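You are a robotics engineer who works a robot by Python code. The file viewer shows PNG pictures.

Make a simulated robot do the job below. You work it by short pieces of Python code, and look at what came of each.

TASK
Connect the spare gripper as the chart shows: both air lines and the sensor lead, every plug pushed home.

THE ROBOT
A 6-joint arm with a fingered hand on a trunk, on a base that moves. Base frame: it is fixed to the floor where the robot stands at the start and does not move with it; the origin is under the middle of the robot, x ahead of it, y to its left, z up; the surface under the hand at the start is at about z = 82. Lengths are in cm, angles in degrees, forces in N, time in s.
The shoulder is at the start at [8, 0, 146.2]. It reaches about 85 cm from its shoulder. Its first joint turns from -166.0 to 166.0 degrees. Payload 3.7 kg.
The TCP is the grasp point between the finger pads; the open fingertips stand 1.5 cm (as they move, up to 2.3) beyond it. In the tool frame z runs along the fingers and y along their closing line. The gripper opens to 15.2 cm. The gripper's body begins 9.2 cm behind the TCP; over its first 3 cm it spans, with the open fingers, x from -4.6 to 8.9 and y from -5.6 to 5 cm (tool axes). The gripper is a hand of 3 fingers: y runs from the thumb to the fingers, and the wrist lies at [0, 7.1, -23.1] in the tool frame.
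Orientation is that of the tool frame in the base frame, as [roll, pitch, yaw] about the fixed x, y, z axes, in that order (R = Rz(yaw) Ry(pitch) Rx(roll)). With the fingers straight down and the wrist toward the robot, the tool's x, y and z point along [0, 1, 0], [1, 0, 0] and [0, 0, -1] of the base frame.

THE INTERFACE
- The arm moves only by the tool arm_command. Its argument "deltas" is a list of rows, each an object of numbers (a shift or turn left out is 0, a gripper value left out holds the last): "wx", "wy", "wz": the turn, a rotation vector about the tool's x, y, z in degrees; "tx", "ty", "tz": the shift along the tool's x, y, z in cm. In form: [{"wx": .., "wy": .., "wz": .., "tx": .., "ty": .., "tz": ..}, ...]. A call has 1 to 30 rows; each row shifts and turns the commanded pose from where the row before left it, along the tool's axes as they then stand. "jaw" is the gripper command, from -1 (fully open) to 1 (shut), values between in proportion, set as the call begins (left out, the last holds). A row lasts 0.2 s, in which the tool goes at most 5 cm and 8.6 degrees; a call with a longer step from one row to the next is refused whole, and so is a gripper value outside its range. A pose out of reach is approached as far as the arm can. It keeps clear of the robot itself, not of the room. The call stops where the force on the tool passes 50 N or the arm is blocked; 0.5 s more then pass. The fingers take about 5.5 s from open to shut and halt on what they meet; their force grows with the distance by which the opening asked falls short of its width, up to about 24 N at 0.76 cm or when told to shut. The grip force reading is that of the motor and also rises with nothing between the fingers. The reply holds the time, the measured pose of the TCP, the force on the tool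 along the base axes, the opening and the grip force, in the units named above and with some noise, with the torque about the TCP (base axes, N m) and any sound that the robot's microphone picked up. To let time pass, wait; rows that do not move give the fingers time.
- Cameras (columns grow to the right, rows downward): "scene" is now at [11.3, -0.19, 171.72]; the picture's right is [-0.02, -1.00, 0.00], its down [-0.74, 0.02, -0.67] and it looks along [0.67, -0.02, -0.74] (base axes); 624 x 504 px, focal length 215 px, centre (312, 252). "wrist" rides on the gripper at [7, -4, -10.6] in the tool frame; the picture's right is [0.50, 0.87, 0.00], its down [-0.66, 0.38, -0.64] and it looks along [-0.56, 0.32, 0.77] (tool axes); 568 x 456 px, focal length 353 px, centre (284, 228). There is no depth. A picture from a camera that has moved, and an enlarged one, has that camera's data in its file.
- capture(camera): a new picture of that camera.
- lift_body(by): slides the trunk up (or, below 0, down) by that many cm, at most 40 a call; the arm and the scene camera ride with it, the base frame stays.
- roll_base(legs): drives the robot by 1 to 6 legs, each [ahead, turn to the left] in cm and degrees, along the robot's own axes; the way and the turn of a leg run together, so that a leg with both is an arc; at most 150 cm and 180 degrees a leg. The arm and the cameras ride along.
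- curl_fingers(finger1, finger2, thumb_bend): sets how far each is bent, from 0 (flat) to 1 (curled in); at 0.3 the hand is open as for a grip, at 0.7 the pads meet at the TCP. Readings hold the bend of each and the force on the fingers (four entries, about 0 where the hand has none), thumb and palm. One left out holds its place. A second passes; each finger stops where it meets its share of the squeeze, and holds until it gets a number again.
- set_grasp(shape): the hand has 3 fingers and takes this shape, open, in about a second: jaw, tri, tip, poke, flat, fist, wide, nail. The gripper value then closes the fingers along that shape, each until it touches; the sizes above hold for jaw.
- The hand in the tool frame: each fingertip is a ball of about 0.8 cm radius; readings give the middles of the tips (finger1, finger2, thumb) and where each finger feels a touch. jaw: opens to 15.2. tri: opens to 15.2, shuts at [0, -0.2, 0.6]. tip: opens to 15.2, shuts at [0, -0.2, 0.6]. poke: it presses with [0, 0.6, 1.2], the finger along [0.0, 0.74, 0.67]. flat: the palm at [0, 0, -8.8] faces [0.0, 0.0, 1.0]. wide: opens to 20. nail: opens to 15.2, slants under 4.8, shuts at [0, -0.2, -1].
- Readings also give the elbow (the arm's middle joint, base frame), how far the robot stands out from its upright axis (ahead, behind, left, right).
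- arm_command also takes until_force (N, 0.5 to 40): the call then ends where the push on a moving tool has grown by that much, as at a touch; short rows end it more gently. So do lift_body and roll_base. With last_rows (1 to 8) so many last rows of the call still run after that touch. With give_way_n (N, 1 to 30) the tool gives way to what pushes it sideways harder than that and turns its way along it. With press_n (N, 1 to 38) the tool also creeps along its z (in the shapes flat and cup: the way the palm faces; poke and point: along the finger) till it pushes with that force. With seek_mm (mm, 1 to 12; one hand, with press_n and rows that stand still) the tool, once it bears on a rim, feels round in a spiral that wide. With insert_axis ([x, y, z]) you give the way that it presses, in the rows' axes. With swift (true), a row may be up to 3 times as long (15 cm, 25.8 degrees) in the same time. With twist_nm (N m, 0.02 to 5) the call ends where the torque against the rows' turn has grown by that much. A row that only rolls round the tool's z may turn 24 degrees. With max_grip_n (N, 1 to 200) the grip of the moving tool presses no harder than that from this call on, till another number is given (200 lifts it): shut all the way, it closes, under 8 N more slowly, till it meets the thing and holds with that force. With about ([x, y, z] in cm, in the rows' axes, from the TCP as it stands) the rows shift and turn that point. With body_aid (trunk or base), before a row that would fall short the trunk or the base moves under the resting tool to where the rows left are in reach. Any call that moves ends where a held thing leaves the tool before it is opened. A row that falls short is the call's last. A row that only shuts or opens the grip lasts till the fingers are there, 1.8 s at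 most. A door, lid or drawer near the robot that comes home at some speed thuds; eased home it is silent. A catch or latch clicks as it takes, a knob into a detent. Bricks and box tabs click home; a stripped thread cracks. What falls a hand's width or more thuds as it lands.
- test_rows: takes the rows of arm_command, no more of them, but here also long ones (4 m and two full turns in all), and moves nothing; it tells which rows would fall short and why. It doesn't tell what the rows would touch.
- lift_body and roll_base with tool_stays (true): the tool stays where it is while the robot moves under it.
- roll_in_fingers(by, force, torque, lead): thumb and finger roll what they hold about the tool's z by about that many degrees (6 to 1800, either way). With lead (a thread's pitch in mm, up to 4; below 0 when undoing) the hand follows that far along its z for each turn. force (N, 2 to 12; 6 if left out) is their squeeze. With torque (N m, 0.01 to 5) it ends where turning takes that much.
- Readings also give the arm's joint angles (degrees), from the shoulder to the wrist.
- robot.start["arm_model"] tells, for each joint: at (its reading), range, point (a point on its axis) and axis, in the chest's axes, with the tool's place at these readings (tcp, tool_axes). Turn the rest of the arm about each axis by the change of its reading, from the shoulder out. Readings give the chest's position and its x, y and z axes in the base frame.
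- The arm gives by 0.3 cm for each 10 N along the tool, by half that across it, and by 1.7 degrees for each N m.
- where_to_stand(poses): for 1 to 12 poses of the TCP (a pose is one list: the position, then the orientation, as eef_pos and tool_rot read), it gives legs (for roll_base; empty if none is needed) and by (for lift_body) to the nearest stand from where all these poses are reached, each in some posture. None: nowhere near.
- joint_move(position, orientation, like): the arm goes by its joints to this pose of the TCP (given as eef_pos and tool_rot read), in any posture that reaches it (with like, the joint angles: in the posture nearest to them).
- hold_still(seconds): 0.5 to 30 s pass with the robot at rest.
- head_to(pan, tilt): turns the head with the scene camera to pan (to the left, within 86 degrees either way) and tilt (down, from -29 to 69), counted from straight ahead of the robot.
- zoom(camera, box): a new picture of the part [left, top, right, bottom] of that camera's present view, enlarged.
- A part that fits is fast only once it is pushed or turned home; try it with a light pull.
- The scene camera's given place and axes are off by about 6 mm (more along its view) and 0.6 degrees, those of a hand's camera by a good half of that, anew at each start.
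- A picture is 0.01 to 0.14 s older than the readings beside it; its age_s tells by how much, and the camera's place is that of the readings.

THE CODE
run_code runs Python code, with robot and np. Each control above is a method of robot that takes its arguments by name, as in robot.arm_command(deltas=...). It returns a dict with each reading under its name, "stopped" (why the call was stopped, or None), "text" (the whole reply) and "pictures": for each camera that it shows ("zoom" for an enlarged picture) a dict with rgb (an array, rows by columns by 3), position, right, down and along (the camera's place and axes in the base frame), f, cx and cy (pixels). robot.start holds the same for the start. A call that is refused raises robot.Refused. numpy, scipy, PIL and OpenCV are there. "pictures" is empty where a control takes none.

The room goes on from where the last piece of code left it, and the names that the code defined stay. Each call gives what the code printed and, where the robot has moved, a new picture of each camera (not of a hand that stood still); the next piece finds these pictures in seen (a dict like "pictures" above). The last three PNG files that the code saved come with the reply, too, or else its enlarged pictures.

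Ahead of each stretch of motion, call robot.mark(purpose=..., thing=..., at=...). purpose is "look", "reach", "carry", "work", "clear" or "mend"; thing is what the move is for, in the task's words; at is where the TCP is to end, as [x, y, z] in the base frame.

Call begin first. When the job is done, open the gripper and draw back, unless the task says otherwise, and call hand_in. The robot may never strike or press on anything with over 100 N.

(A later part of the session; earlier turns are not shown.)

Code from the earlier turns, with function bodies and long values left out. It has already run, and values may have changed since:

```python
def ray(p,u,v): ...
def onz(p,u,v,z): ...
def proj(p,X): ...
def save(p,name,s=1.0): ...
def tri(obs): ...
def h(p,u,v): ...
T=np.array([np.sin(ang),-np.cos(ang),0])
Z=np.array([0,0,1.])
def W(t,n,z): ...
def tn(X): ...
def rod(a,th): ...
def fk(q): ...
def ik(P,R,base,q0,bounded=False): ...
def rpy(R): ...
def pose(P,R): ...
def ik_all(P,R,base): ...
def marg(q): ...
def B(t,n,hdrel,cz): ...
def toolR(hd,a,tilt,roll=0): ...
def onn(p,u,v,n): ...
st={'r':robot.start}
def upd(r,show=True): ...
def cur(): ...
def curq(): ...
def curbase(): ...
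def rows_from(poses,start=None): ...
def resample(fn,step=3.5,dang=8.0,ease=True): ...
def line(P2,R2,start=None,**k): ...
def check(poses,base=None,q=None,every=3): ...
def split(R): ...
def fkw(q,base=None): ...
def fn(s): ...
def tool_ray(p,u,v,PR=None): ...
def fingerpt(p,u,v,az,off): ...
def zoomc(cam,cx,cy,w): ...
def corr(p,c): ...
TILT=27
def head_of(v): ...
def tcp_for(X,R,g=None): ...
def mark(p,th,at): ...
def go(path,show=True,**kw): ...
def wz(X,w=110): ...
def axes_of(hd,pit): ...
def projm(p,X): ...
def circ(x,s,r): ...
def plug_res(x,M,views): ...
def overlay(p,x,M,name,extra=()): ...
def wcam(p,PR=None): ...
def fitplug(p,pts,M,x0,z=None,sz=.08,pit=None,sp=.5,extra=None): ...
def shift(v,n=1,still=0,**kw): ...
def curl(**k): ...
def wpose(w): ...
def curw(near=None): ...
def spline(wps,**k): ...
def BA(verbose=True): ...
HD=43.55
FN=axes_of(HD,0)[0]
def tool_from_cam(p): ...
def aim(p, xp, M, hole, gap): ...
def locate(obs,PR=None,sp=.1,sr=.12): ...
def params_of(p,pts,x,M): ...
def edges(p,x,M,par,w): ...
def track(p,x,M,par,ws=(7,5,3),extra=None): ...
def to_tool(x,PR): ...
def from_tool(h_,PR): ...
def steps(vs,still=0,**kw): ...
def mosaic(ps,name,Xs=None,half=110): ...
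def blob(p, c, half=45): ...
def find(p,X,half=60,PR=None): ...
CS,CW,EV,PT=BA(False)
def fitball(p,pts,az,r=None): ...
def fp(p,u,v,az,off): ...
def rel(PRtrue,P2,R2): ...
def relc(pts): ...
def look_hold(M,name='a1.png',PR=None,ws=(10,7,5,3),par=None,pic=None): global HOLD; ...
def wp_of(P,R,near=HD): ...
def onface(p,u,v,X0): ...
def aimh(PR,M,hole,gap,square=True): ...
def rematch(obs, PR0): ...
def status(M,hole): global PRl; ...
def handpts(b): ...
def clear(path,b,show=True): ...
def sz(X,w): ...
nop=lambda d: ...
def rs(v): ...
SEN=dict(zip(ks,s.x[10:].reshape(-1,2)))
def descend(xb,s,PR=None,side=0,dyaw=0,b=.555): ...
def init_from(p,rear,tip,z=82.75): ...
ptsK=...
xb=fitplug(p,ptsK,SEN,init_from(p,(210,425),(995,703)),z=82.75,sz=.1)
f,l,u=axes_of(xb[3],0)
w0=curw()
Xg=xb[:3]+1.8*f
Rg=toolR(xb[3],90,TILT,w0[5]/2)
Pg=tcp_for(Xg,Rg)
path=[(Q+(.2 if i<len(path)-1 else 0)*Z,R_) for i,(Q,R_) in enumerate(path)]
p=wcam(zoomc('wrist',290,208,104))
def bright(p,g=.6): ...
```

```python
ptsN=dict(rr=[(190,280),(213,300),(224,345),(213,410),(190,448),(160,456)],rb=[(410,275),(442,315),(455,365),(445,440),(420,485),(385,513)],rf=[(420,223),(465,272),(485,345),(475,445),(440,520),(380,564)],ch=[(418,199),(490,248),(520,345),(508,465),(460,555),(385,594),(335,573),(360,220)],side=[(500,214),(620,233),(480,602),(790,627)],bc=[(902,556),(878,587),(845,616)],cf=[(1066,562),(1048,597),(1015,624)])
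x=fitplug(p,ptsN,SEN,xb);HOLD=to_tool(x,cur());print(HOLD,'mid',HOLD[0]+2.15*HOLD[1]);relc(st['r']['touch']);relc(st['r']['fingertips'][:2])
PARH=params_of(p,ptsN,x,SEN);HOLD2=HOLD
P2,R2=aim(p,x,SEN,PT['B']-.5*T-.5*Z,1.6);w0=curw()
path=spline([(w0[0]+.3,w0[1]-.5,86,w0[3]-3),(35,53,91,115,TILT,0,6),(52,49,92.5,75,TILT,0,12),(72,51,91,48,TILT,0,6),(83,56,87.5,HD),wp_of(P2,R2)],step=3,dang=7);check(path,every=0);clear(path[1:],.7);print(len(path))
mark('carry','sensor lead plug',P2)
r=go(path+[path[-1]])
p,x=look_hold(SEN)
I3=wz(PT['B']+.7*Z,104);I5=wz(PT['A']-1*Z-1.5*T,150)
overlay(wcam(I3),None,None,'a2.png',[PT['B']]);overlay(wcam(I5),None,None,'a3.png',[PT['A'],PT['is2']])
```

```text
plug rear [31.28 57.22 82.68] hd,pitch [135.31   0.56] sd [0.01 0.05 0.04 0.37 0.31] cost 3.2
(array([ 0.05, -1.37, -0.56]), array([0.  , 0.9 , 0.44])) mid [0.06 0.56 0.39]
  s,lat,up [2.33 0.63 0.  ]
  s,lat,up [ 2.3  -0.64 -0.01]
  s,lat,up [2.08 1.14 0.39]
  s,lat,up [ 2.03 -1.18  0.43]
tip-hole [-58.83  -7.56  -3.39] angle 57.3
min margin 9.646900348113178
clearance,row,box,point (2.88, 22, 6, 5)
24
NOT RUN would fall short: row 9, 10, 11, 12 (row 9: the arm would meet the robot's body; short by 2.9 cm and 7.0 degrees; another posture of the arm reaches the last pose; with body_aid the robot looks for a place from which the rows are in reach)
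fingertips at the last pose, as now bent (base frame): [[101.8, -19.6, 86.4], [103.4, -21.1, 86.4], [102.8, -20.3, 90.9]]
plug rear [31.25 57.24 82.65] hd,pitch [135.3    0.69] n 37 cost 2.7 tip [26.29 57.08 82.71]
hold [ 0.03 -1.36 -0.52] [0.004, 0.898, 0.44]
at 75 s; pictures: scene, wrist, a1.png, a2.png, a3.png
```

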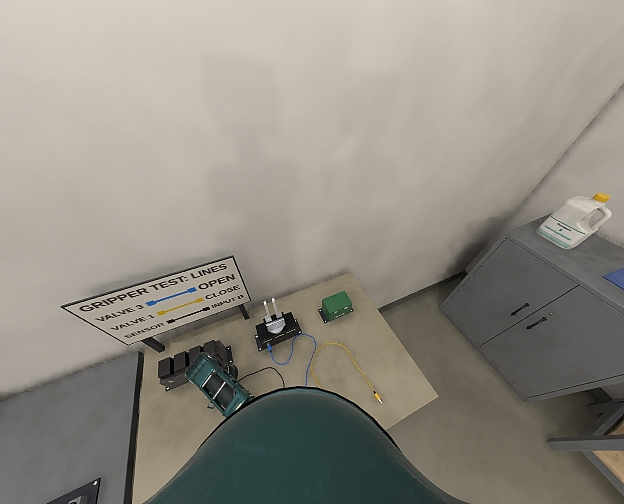

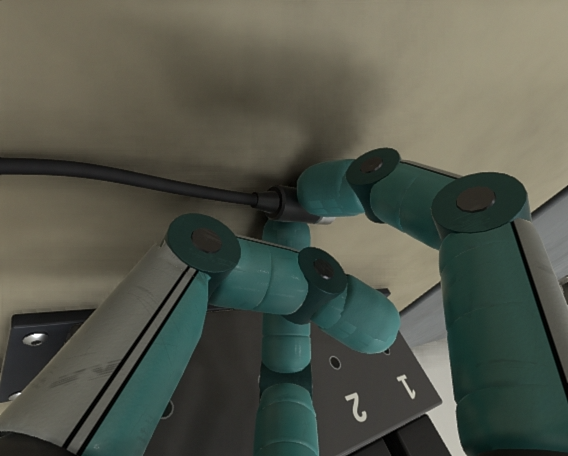

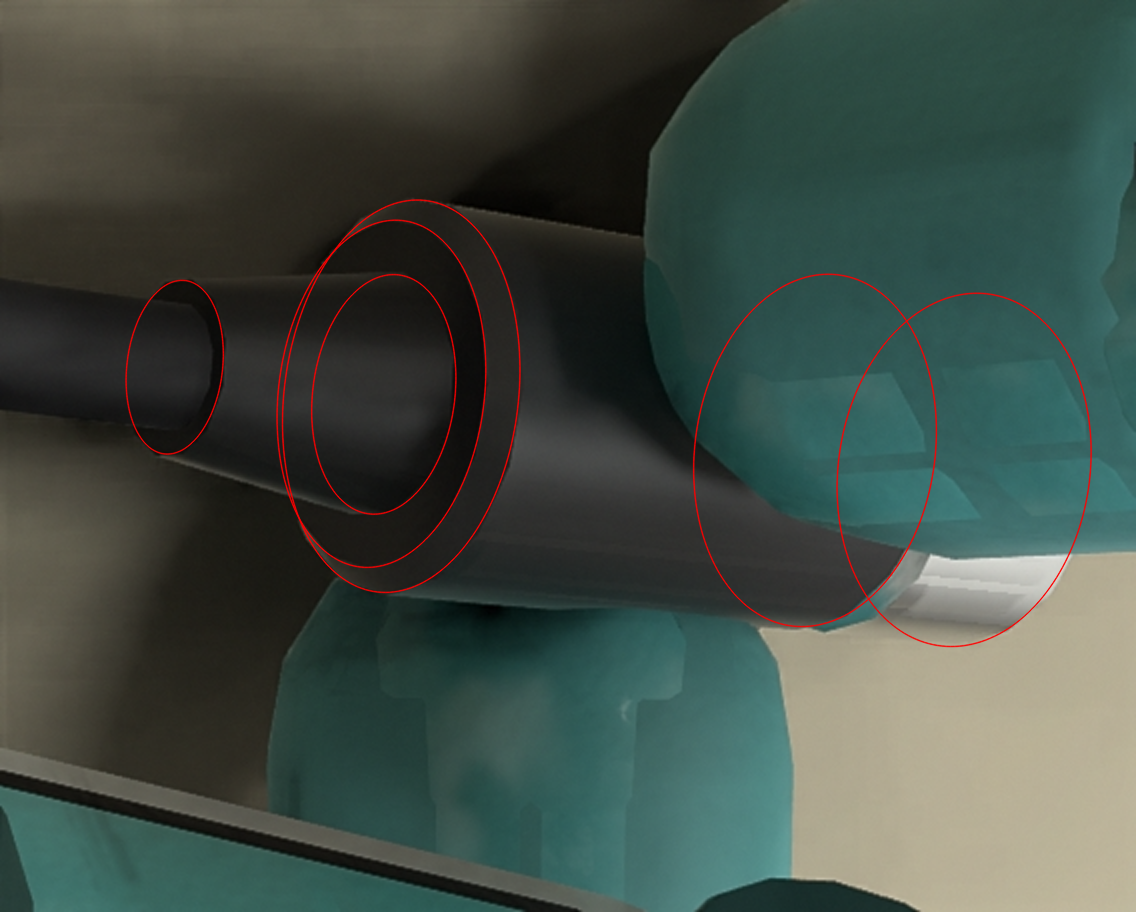

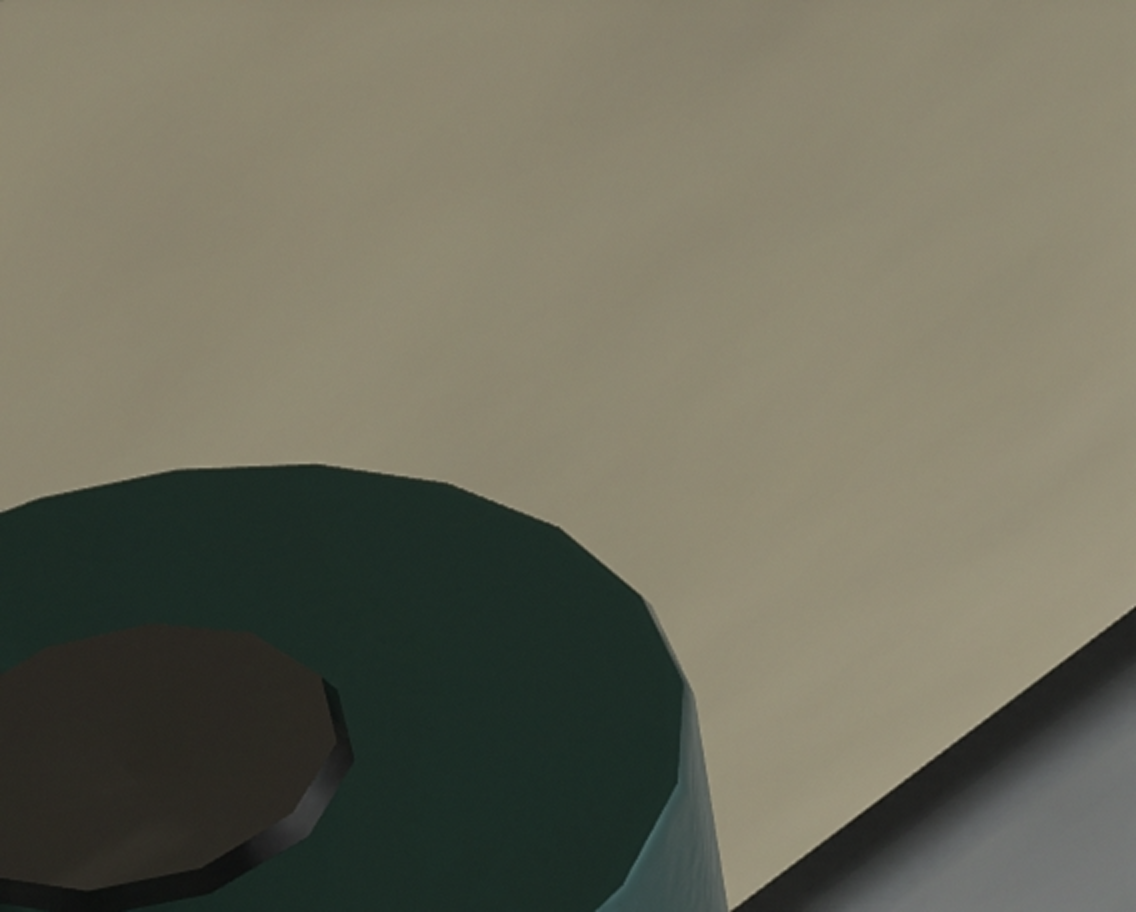

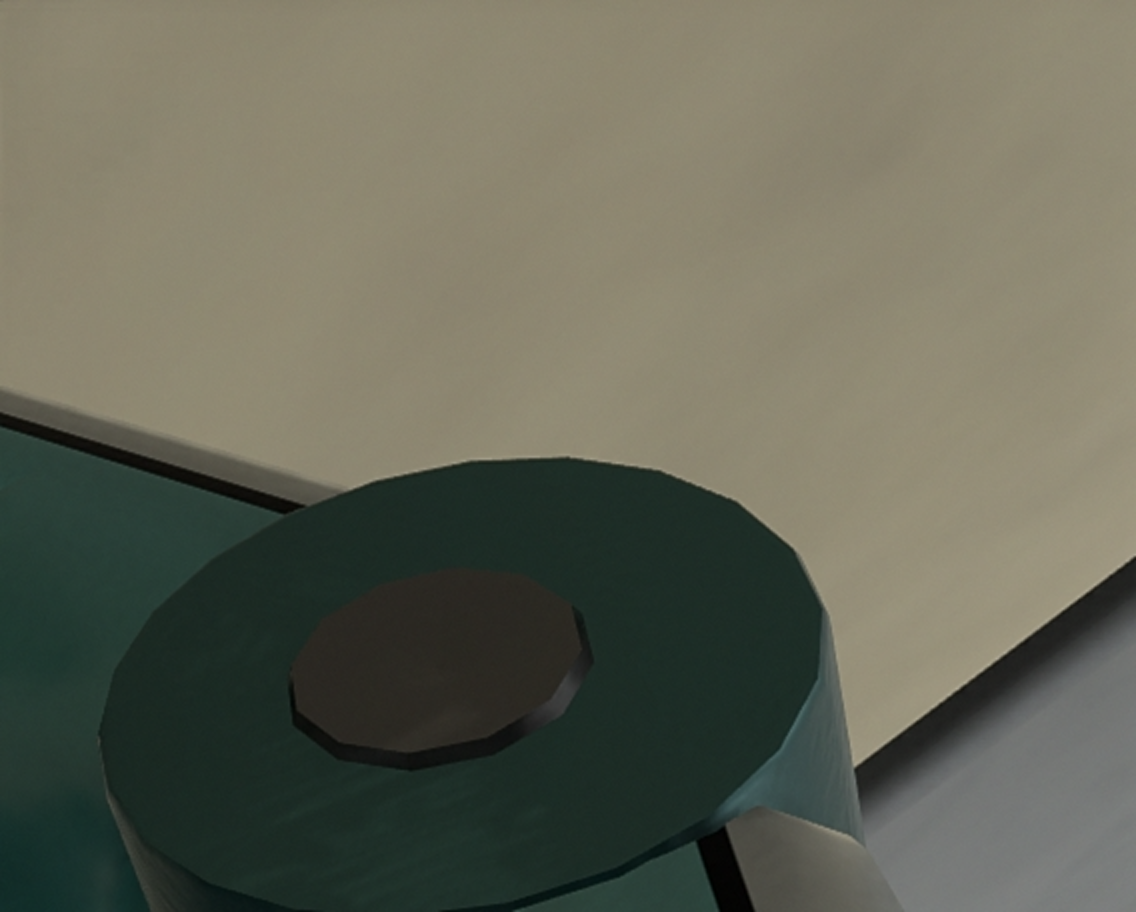

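```python
_go=go
def go(path,**kw):
    r=_go(path,**kw)
    if r is None: raise RuntimeError('not run')
    return r
def aim(p,xp,M,hole,gap,roll=None):
    Pt,Rt=tool_from_cam(p);f=axes_of(*xp[3:])[0];tip=xp[:3]+M['tip'][0]*f
    Q=np.array(axes_of(HD,0)).T@np.array(axes_of(*xp[3:]))
    if roll: Q=rod(FN,np.radians(roll))@Q
    P2=hole-gap*FN+Q@(Pt-tip);R2=Q@Rt;print('tip-hole',tn(tip-hole),'angles',xp[3]-HD,xp[4])
    return rel((Pt,Rt),P2,R2)
P2,R2=aim(p,x,SEN,PT['B']-.5*T-.5*Z,1.6);w0=curw()
path=spline([(w0[0]+.3,w0[1]-.5,86,w0[3]-3),(35,54,91,115,TILT,0,5),(52,53,92.5,75,TILT,0,9),(72,53,91,48,TILT,0,5),(83,56,87.5,HD),wp_of(P2,R2)],step=3,dang=7);check(path,every=0);clear(path[1:],.7);print(len(path))
mark('carry','sensor lead plug',P2)
r=go(path+[path[-1]])
p,x=look_hold(SEN)
I3=wz(PT['B']+.7*Z,104);I5=wz(PT['A']-1*Z-1.5*T,150)
overlay(wcam(I3),None,None,'a2.png',[PT['B']]);overlay(wcam(I5),None,None,'a3.png',[PT['A'],PT['is2']])
```

```text
tip-hole [-58.85  -7.54  -3.41] angles 91.75450892452606 0.6943205886933861
min margin 8.412944812964554
clearance,row,box,point (3.07, 21, 6, 1)
23
t 80.6 stop None tn [85.39 59.76 86.1 ] rot [153.9, -0.1, 133.8] F [-0.15  0.28 -1.1 ] q [26.5, 26.0, 0.0, 55.8, -10.3, -91.0, -48.2]
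   bend [0.7, 0.7, 1.0] ff [10.4, 10.7, 0.0, 0.0, 0.0, 0.1] tips [[1.2, 0.66, 0.01], [-1.12, 0.64, -0.04], [-0.03, 2.86, -4.31]] w 3.4
    ['touch: [[0.58, 0.71, 0.53], [-0.63, 0.66, 0.5], -]']
plug rear [85.36 58.32 85.94] hd,pitch [43.62  0.65] n 35 cost 2.8 tip [85.35 63.29 85.99]
hold [ 0.03 -1.37 -0.49] [-0.003, 0.903, 0.43]
at 81 s; pictures: scene, wrist, a1.png, a2.png, a3.png
```

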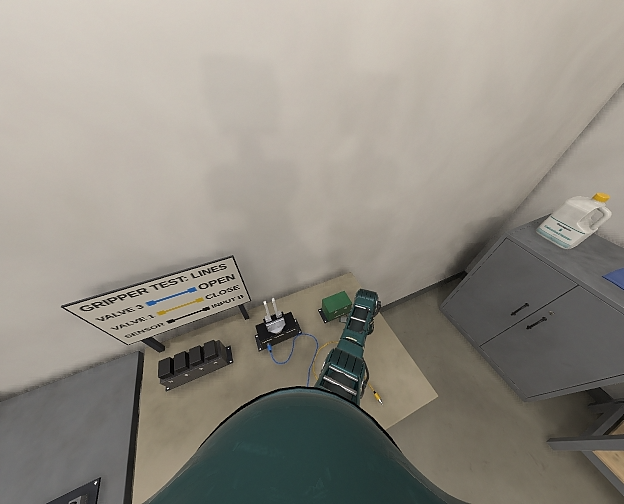

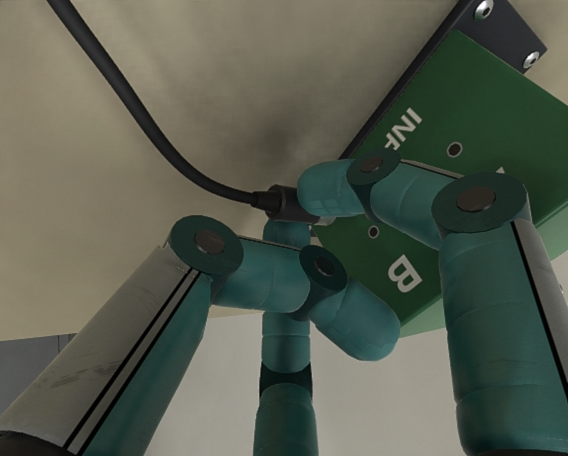

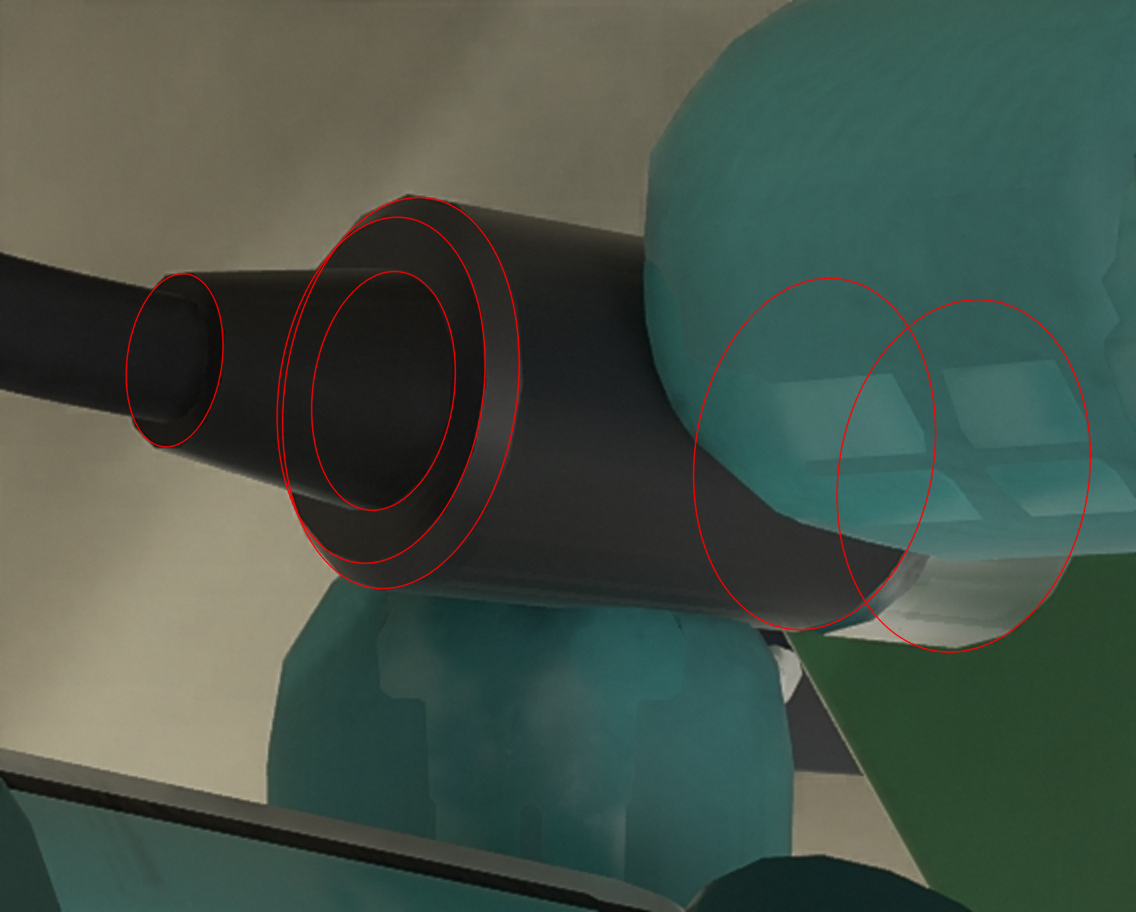

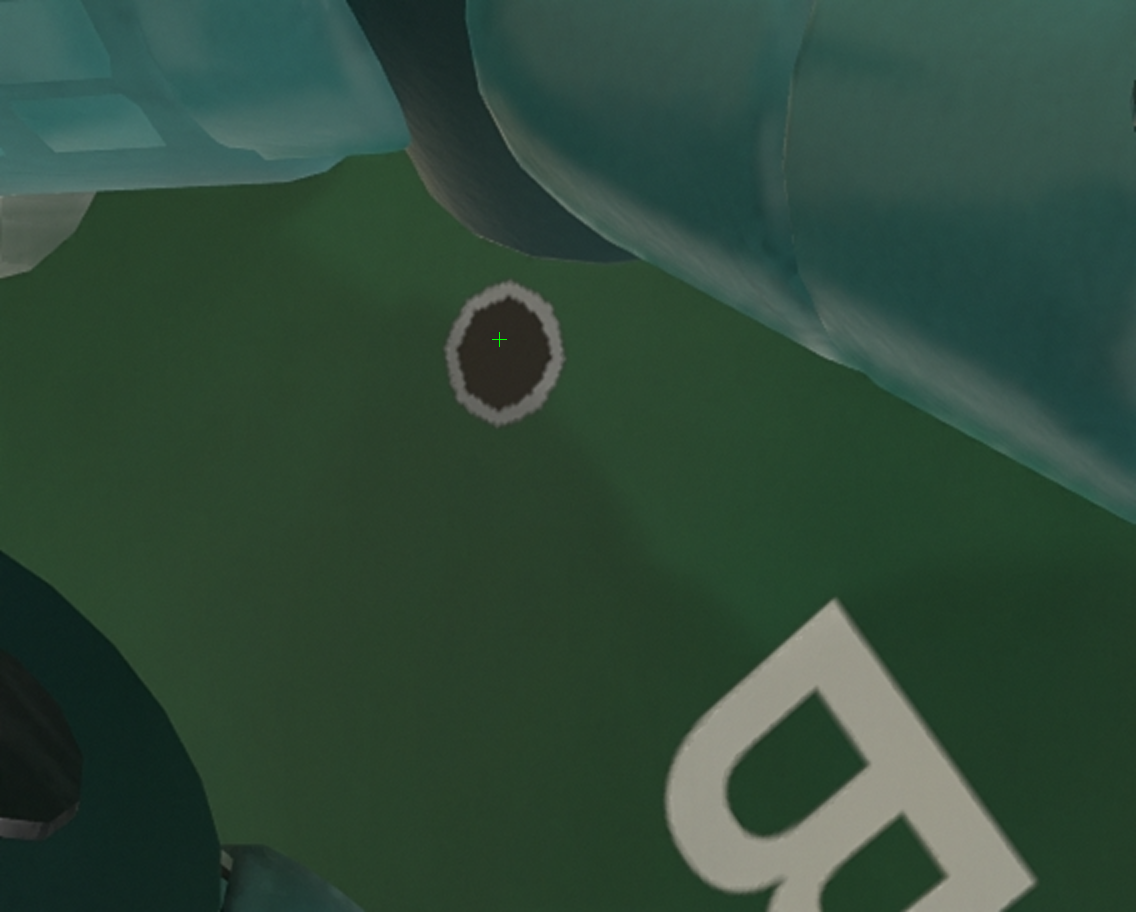

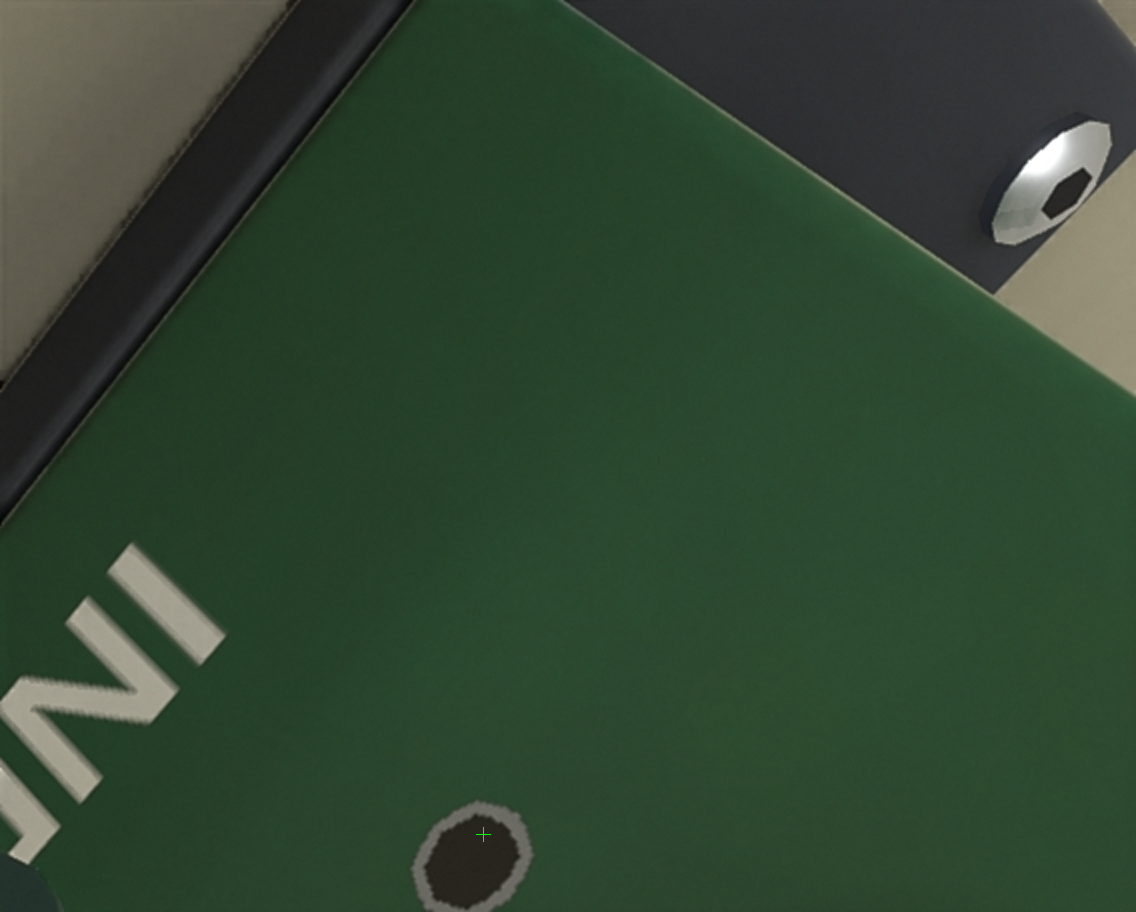

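```python
I6=wz(PT['A']-1.0*Z,130);cA=find(I6,PT['A']);cB=find(I3,PT['B']);print(cA,cB,tn(PT['B']-PT['A']))
if cB is None: cB=np.array([505,354])
FT=np.cross(FN,Z);PT['A']=PT['B']-4.795*FT
PRl=locate([(I3,cB,PT['B']),(I6,cA,PT['A'])],sp=.2);PRref=PRl
REF=[(I6,cA,PT['A'])]+[(I3,uv,onface(wcam(I3,PRl),*uv,PT['B'])) for uv in [(835,598),(817,689),(870,765)]]
def blobsize(p,c,X,PR):
    q=wcam(p,PR);return [np.linalg.norm(onface(q,*a,X)-onface(q,*b,X)).round(3) for a,b in c]
print('ring',blobsize(I3,[((445,354),(565,354)),((509,281),(500,427))],PT['B'],PRl))
p,x=look_hold(SEN,PR=PRl);P2,R2=aim(p,x,SEN,PT['B'],.2)
mark('work','sensor lead plug into INPUT B',P2+1.5*FN)
path=line(P2,R2,step=.7);r=go(path+[path[-1]]*2)
d=status(SEN,'B')
```

```text
[722.87 633.25] [503.54 353.9 ] [ 4.79  0.   -0.  ]
locate [-0.16 -0.26  0.08] [ 0. -0. -0.] cost 1.4
ring [np.float64(0.607), np.float64(0.611)]
plug rear [85.2  58.06 86.02] hd,pitch [43.63  0.64] n 36 cost 2.7 tip [85.19 63.03 86.07]
hold [ 0.03 -1.37 -0.49] [-0.003, 0.903, 0.43]
tip-hole [-0.45 -1.6  -0.55] angles 0.0801562454088014 0.6370143275312479
t 81.8 stop None tn [85.89 61.18 86.76] rot [154.2, -0.3, 133.7] F [-0.55 -0.58  0.  ] q [25.4, 29.1, 0.0, 51.9, -10.3, -90.9, -46.9]
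   bend [0.7, 0.7, 1.0] ff [10.5, 10.7, 0.1, 0.0, 0.1, 0.1] tips [[1.2, 0.66, 0.01], [-1.12, 0.64, -0.04], [-0.03, 2.86, -4.31]] w 3.45
    ['mean force: [-0.03, -0.07, -0.34]', 'touch: [[0.64, 0.69, 0.52], [-0.58, 0.7, 0.45], -]']
matched 3 of 4
locate [-0.13  0.01 -0.08] [-0.01  0.    0.01] cost 1.5
plug rear [85.72 59.74 86.54] hd,pitch [43.46  0.24] n 36 cost 2.8 tip [85.72 64.71 86.56]
hold [ 0.04 -1.37 -0.5 ] [-0.004, 0.902, 0.431]
tip-hole [ 0.09  0.08 -0.06] angles -0.09001886369087231 0.2381995727301864
at 82 s; pictures: scene, wrist, a1.png
```

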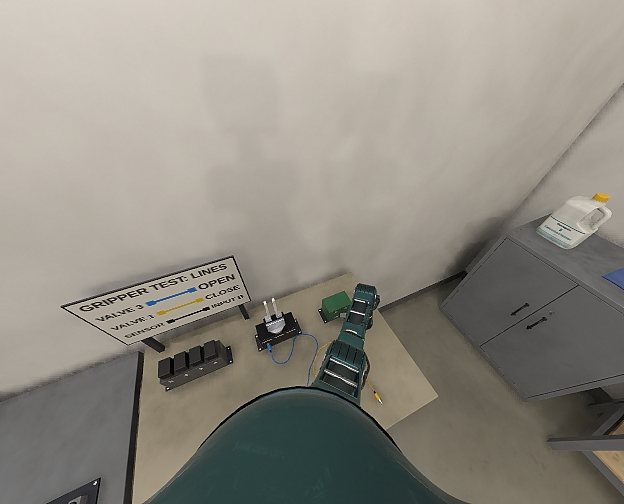

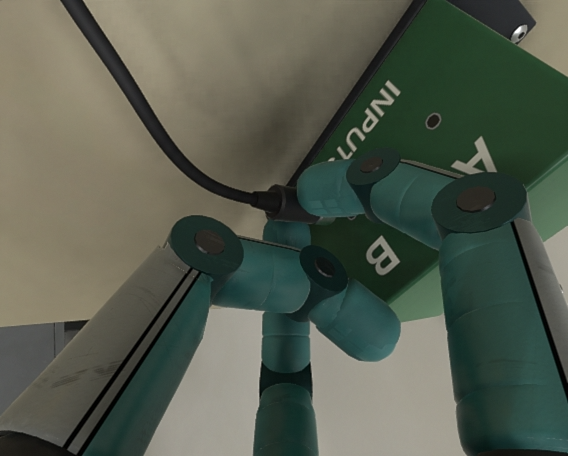

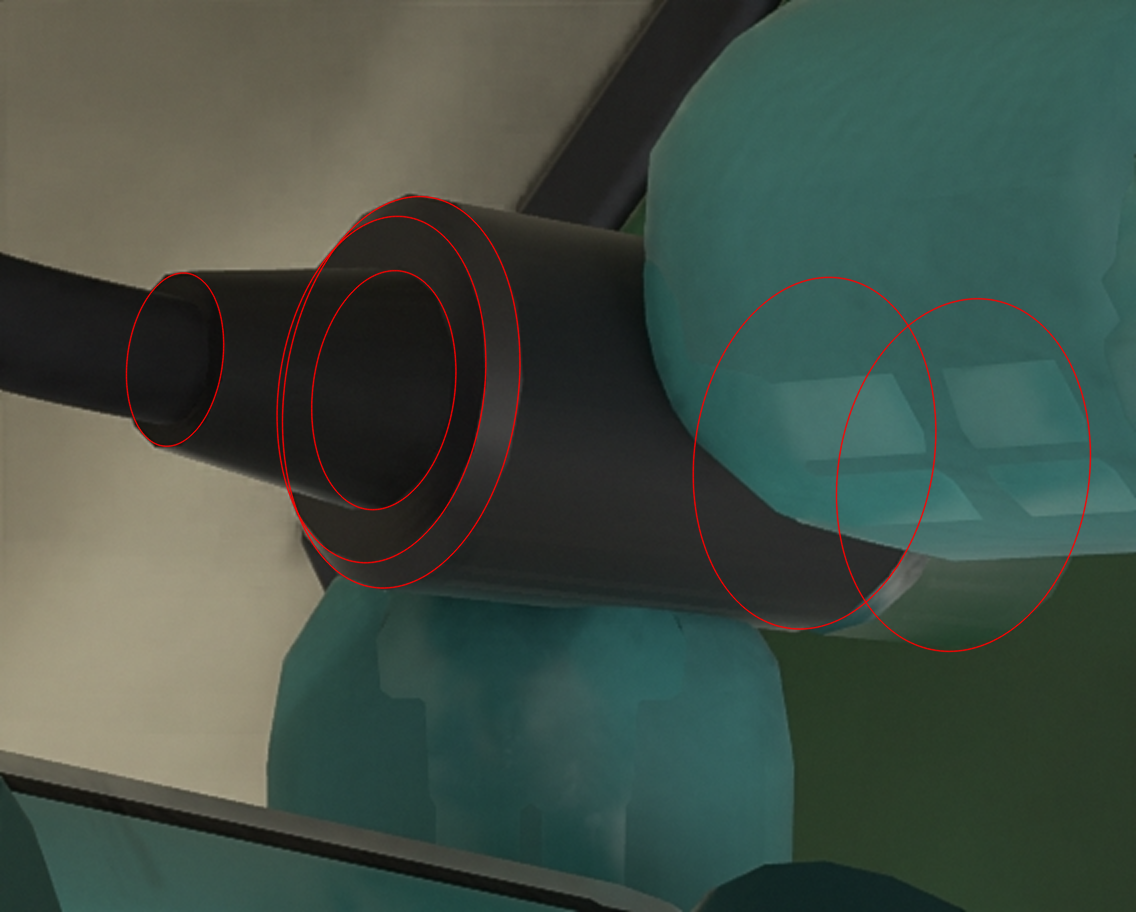

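```python
REF=REF[1:];REFH=['A']
def status(M,hole):
    global PRl
    obs=rematch(REF,PRref)
    for k in REFH:
        q=wz(PT[k],130);c=find(q,PT[k],70)
        if c is not None: obs.append((q,c,PT[k]))
        else: print('no',k)
    PRl=locate(obs,sp=.2);p,x=look_hold(M,PR=PRl);return aimh(PRl,M,PT[hole],0,False)
d=status(SEN,'B')
import os
os.remove('a1.png');q=wcam(zoomc('wrist',335,208,96),PRl);overlay(q,from_tool(HOLD,PRl),SEN,'a1.png',[PT['B']])
```

```text
matched 3 of 3
locate [-0.24 -0.19  0.02] [0.01 0.   0.01] cost 1.3
plug rear [85.61 59.54 86.63] hd,pitch [43.47  0.25] n 36 cost 2.9 tip [85.61 64.51 86.66]
hold [ 0.04 -1.37 -0.5 ] [-0.004, 0.902, 0.431]
tip-hole [-0.02 -0.12  0.04] angles -0.08328559952778392 0.25062892343407506
at 82 s; pictures: a1.png
```

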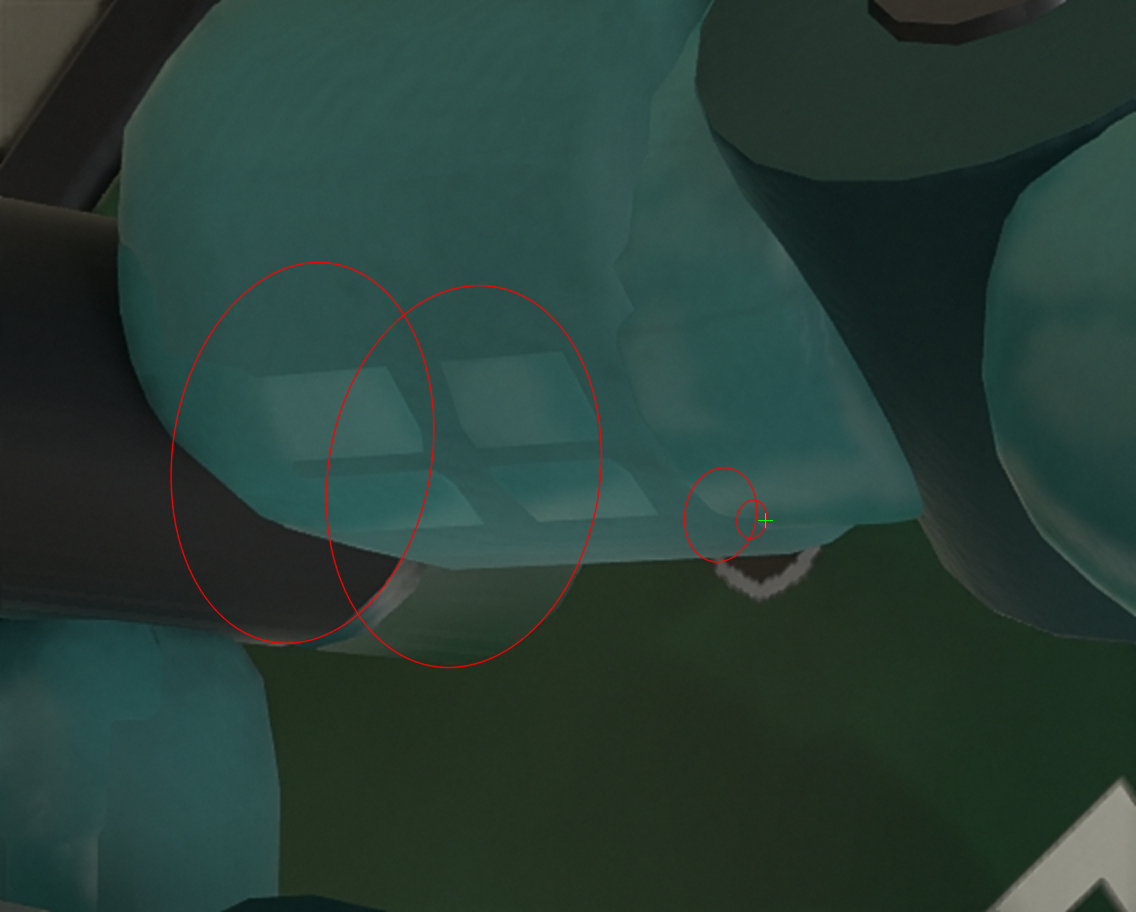

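```python
r=steps([.1*FN-.02*T]+[.1*FN]*8,still=2,until_force=7)
d=status(SEN,'B');os.remove('a1.png');save(np.zeros((4,4,3),np.uint8),'z.png')
```

```text
t 84.2 stop None tn [85.66 61.81 86.66] rot [154.3, -0.3, 133.6] F [ 0.3  -3.18 -0.9 ] q [24.6, 30.3, 0.0, 49.6, -10.2, -90.0, -45.9]
   bend [0.7, 0.7, 1.0] ff [11.6, 13.3, 0.0, 0.1, 0.0, 0.0] tips [[1.2, 0.66, 0.01], [-1.12, 0.64, -0.04], [-0.03, 2.86, -4.31]] w 3.43
    ['mean force: [-1.51, -3.03, -0.54]', 'touch: [[0.57, 0.71, 0.43], [-0.52, 0.78, 0.58], -]'] [ 1.16 -3.18 -0.54]
matched 3 of 3
locate [-0.1  -0.18  0.06] [ 0.01  0.   -0.  ] cost 0.8
plug rear [85.44 60.14 86.57] hd,pitch [41.37  1.04] n 36 cost 2.9 tip [85.62 65.11 86.66]
hold [ 0.13 -1.4  -0.51] [-0.039, 0.908, 0.417]
tip-hole [-0.01  0.48  0.04] angles -2.180926400559528 1.0412507783994658
at 84 s; pictures: scene, wrist
```

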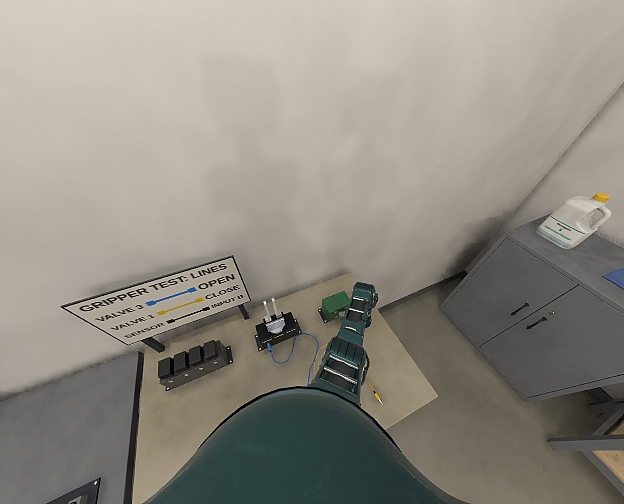

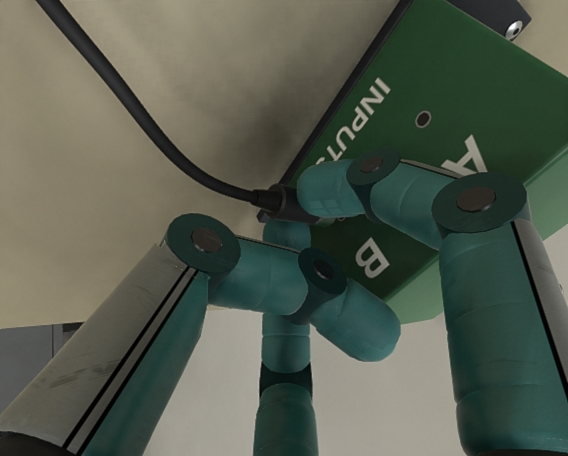

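```python
r=steps([.12*FN+.07*T+.025*Z]*2+[.12*FN+.012*T+.008*Z]*11,still=3,until_force=13)
def stat(M,hole):
    d=status(M,hole);os.remove('a1.png');save(np.zeros((4,4,3),np.uint8),'z.png');return d
d=stat(SEN,'B')
```

```text
t 87.6 stop None tn [85.71 62.81 86.73] rot [155.0, -0.4, 133.5] F [-0.03 -9.76 -2.1 ] q [23.4, 33.3, 0.0, 44.1, -10.4, -88.4, -44.4]
   bend [0.7, 0.7, 1.0] ff [15.6, 16.3, 0.1, 0.0, 0.0, 0.0] tips [[1.2, 0.66, 0.01], [-1.11, 0.61, -0.06], [0.0, 2.88, -4.04]] w 3.26
    ['mean force: [-7.3, -6.12, -2.33]', 'touch: [[0.51, 0.74, 0.42], [-0.61, 0.77, 0.39], -]', 'heard: snap'] [-0.59 -9.51 -2.33]
matched 3 of 3
locate [-0.06 -0.16  0.04] [ 0.01  0.   -0.  ] cost 0.9
plug rear [85.52 61.15 86.67] hd,pitch [40.55 -1.02] n 27 cost 5.6 tip [85.78 66.12 86.58]
hold [ 0.13 -1.4  -0.55] [-0.052, 0.898, 0.438]
tip-hole [ 0.14  1.49 -0.04] angles -3.0040110407433858 -1.0222862609048842
at 88 s; pictures: scene, wrist
```

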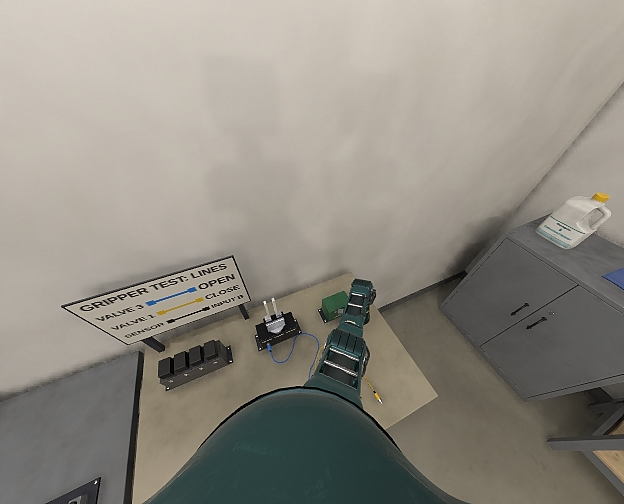

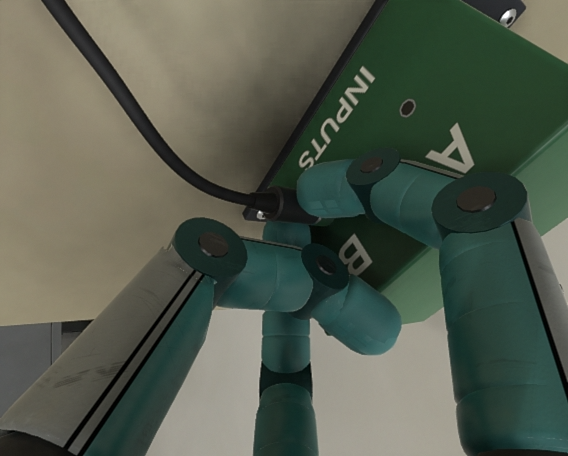

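```python
r=steps([.15*FN-.02*Z]*2+[0*FN]+[-.3*FN-.03*T-.04*Z]*3+[-.12*FN],still=3)
d=stat(SEN,'B')
```

```text
t 89.7 stop None tn [85.83 62.92 86.76] rot [154.4, -0.1, 133.8] F [-1.62  2.5   0.8 ] q [23.7, 32.5, 0.0, 45.8, -10.2, -88.5, -44.9]
   bend [0.7, 0.7, 1.0] ff [12.8, 12.3, 0.1, 0.0, 0.0, 0.1] tips [[1.12, 0.67, 0.0], [-1.11, 0.61, -0.06], [0.04, 2.87, -4.25]] w 3.39
    ['mean force: [0.39, 2.24, -0.32]', 'touch: [[0.52, 0.66, 0.51], [-0.57, 0.73, 0.42], -]'] [-1.36  1.82 -0.32]
matched 3 of 3
locate [-0.16 -0.14  0.03] [ 0.04  0.01 -0.02] cost 1.4
plug rear [85.56 61.29 86.76] hd,pitch [40.78 -4.19] n 23 cost 4.8 tip [85.8  66.24 86.39]
hold [ 0.12 -1.36 -0.62] [-0.052, 0.867, 0.496]
tip-hole [ 0.16  1.61 -0.23] angles -2.767069892999018 -4.185928808715202
at 90 s; pictures: scene, wrist
```

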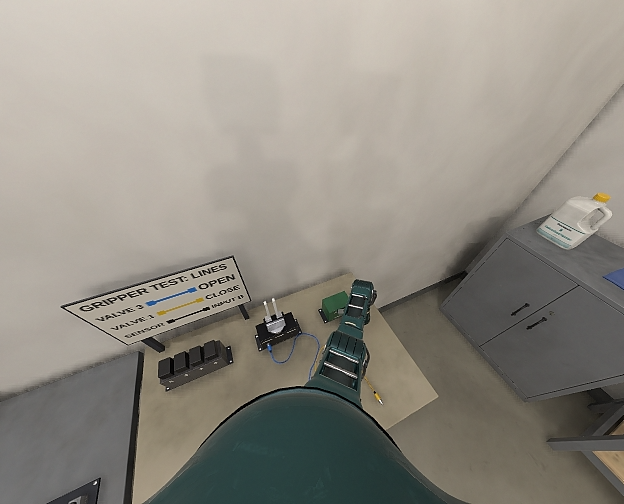

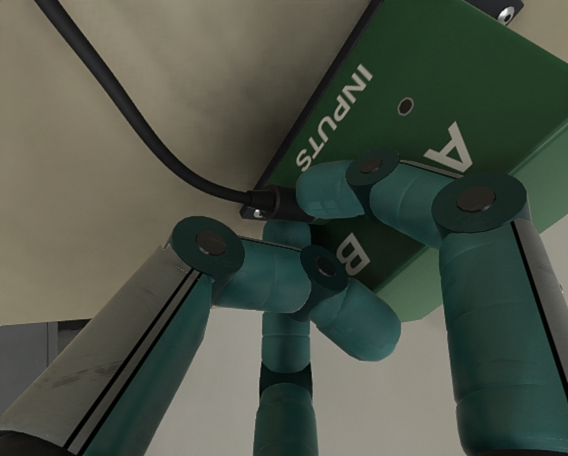

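```python
mark('clear','sensor lead plug',cur()[0]-2*FN+3*Z)
r=curl(finger1=0.635,finger2=0.635)
Q1=wcam(zoomc('wrist',298,208,104),PRl);save(bright(Q1,.5),'a1.png',2)
w0=curw()
path=spline([(w0[0],w0[1]-1.0,w0[2]+1.8,w0[3]),(80,57,91.5,55,TILT,0,3),(64,49,92,105,TILT,0,6),(49,45,90,133,TILT,0,3)],step=3.5,dang=8.2)
check(path,every=0);clear(path[2:],.635)
mark('reach','sensor lead plug',W(43,44,83))
r=go(path)
save(zoomc('scene',320,360,150),'a2.png',1.6)
```

```text
t 91.0 stop None tn [85.82 62.53 86.77] rot [154.4, -0.3, 134.0] F [-1.06 -2.86  1.3 ] q [24.0, 32.0, 0.0, 46.8, -10.2, -89.0, -45.6]
   bend [0.61, 0.63, 1.0] ff [3.4, 0.0, 0.1, 0.0, 0.0, 0.0] tips [[2.34, 1.28, 0.41], [-2.08, 1.26, 0.12], [0.04, 3.01, -4.06]] w 3.71
    [[3.91, 2.99, -0.69], None, None] 1.1
min margin 11.111619433900074
clearance,row,box,point (4.59, 0, 6, 4)
t 94.5 stop None tn [49.27 45.45 89.7 ] rot [152.9, 2.7, -137.6] F [ 0.56  0.16 -0.1 ] q [-19.5, -21.6, 0.0, 119.6, -12.8, -94.8, -92.8]
   bend [0.63, 0.63, 1.0] ff [0.0, 0.1, 0.1, 0.0, 0.0, 0.0] tips [[1.95, 1.13, 0.61], [-1.93, 1.09, 0.6], [0.04, 3.01, -4.06]] w 3.78
at 94 s; pictures: scene, wrist, a1.png, a2.png
```

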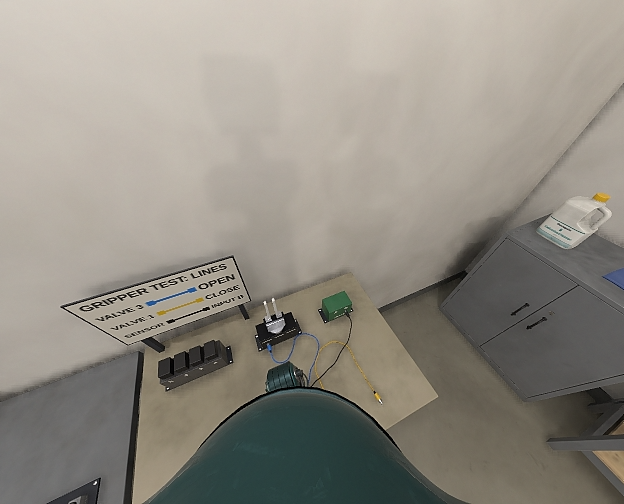

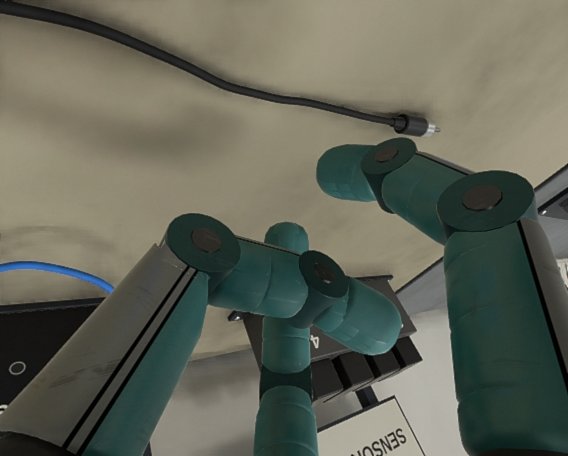

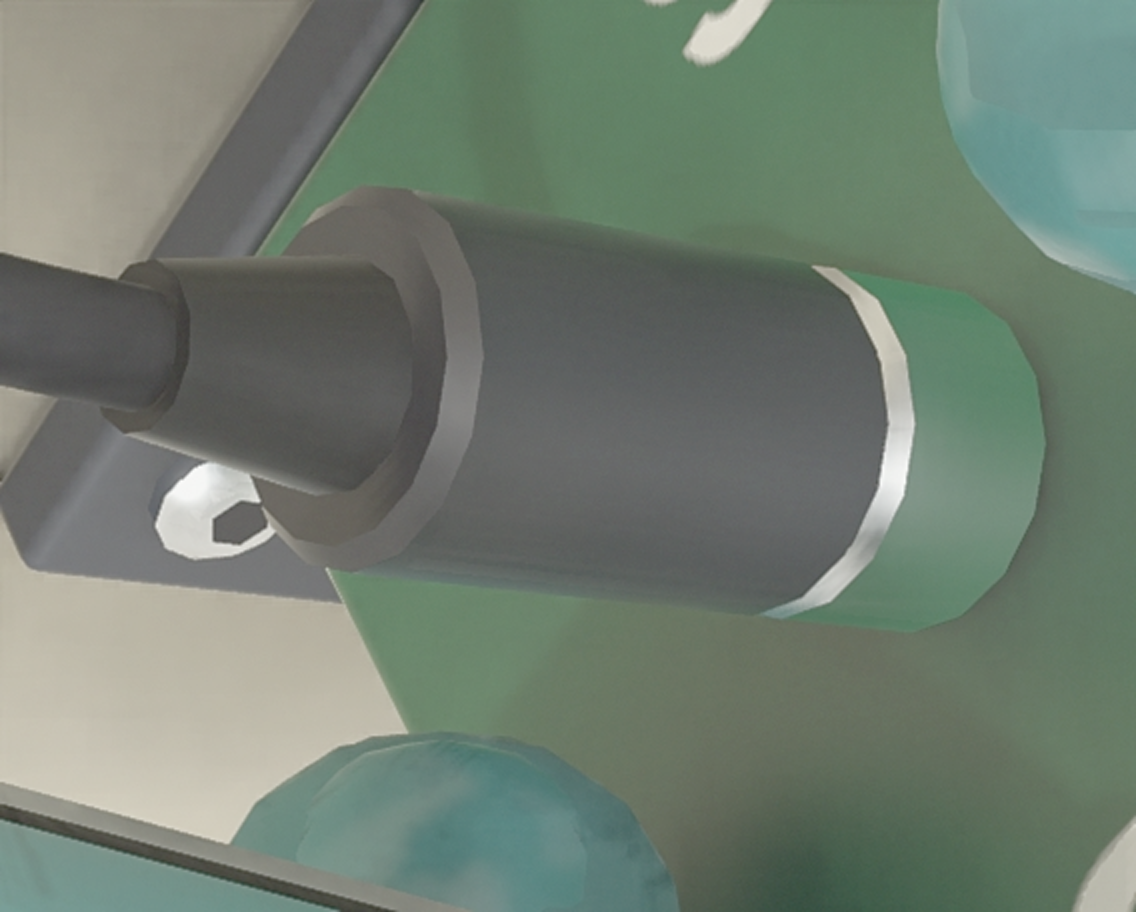

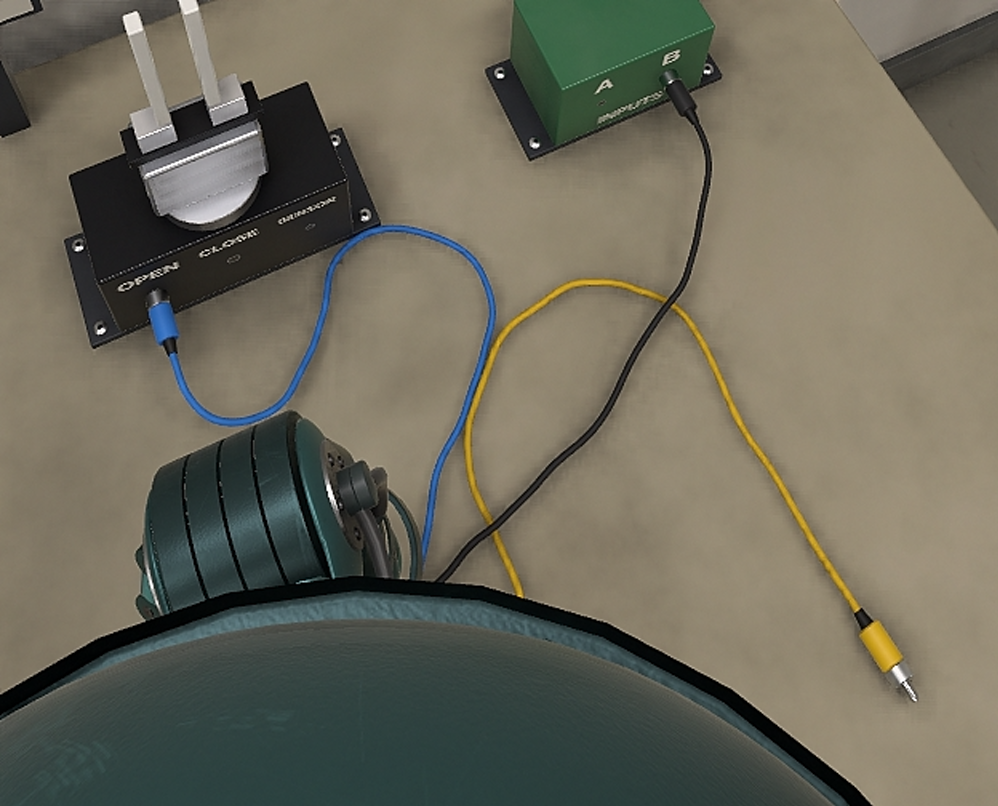

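```python
p=wcam(zoomc('wrist',416,126,96));save(bright(p,.7),'a1.png',2)
```

```text
at 94 s; pictures: a1.png
```

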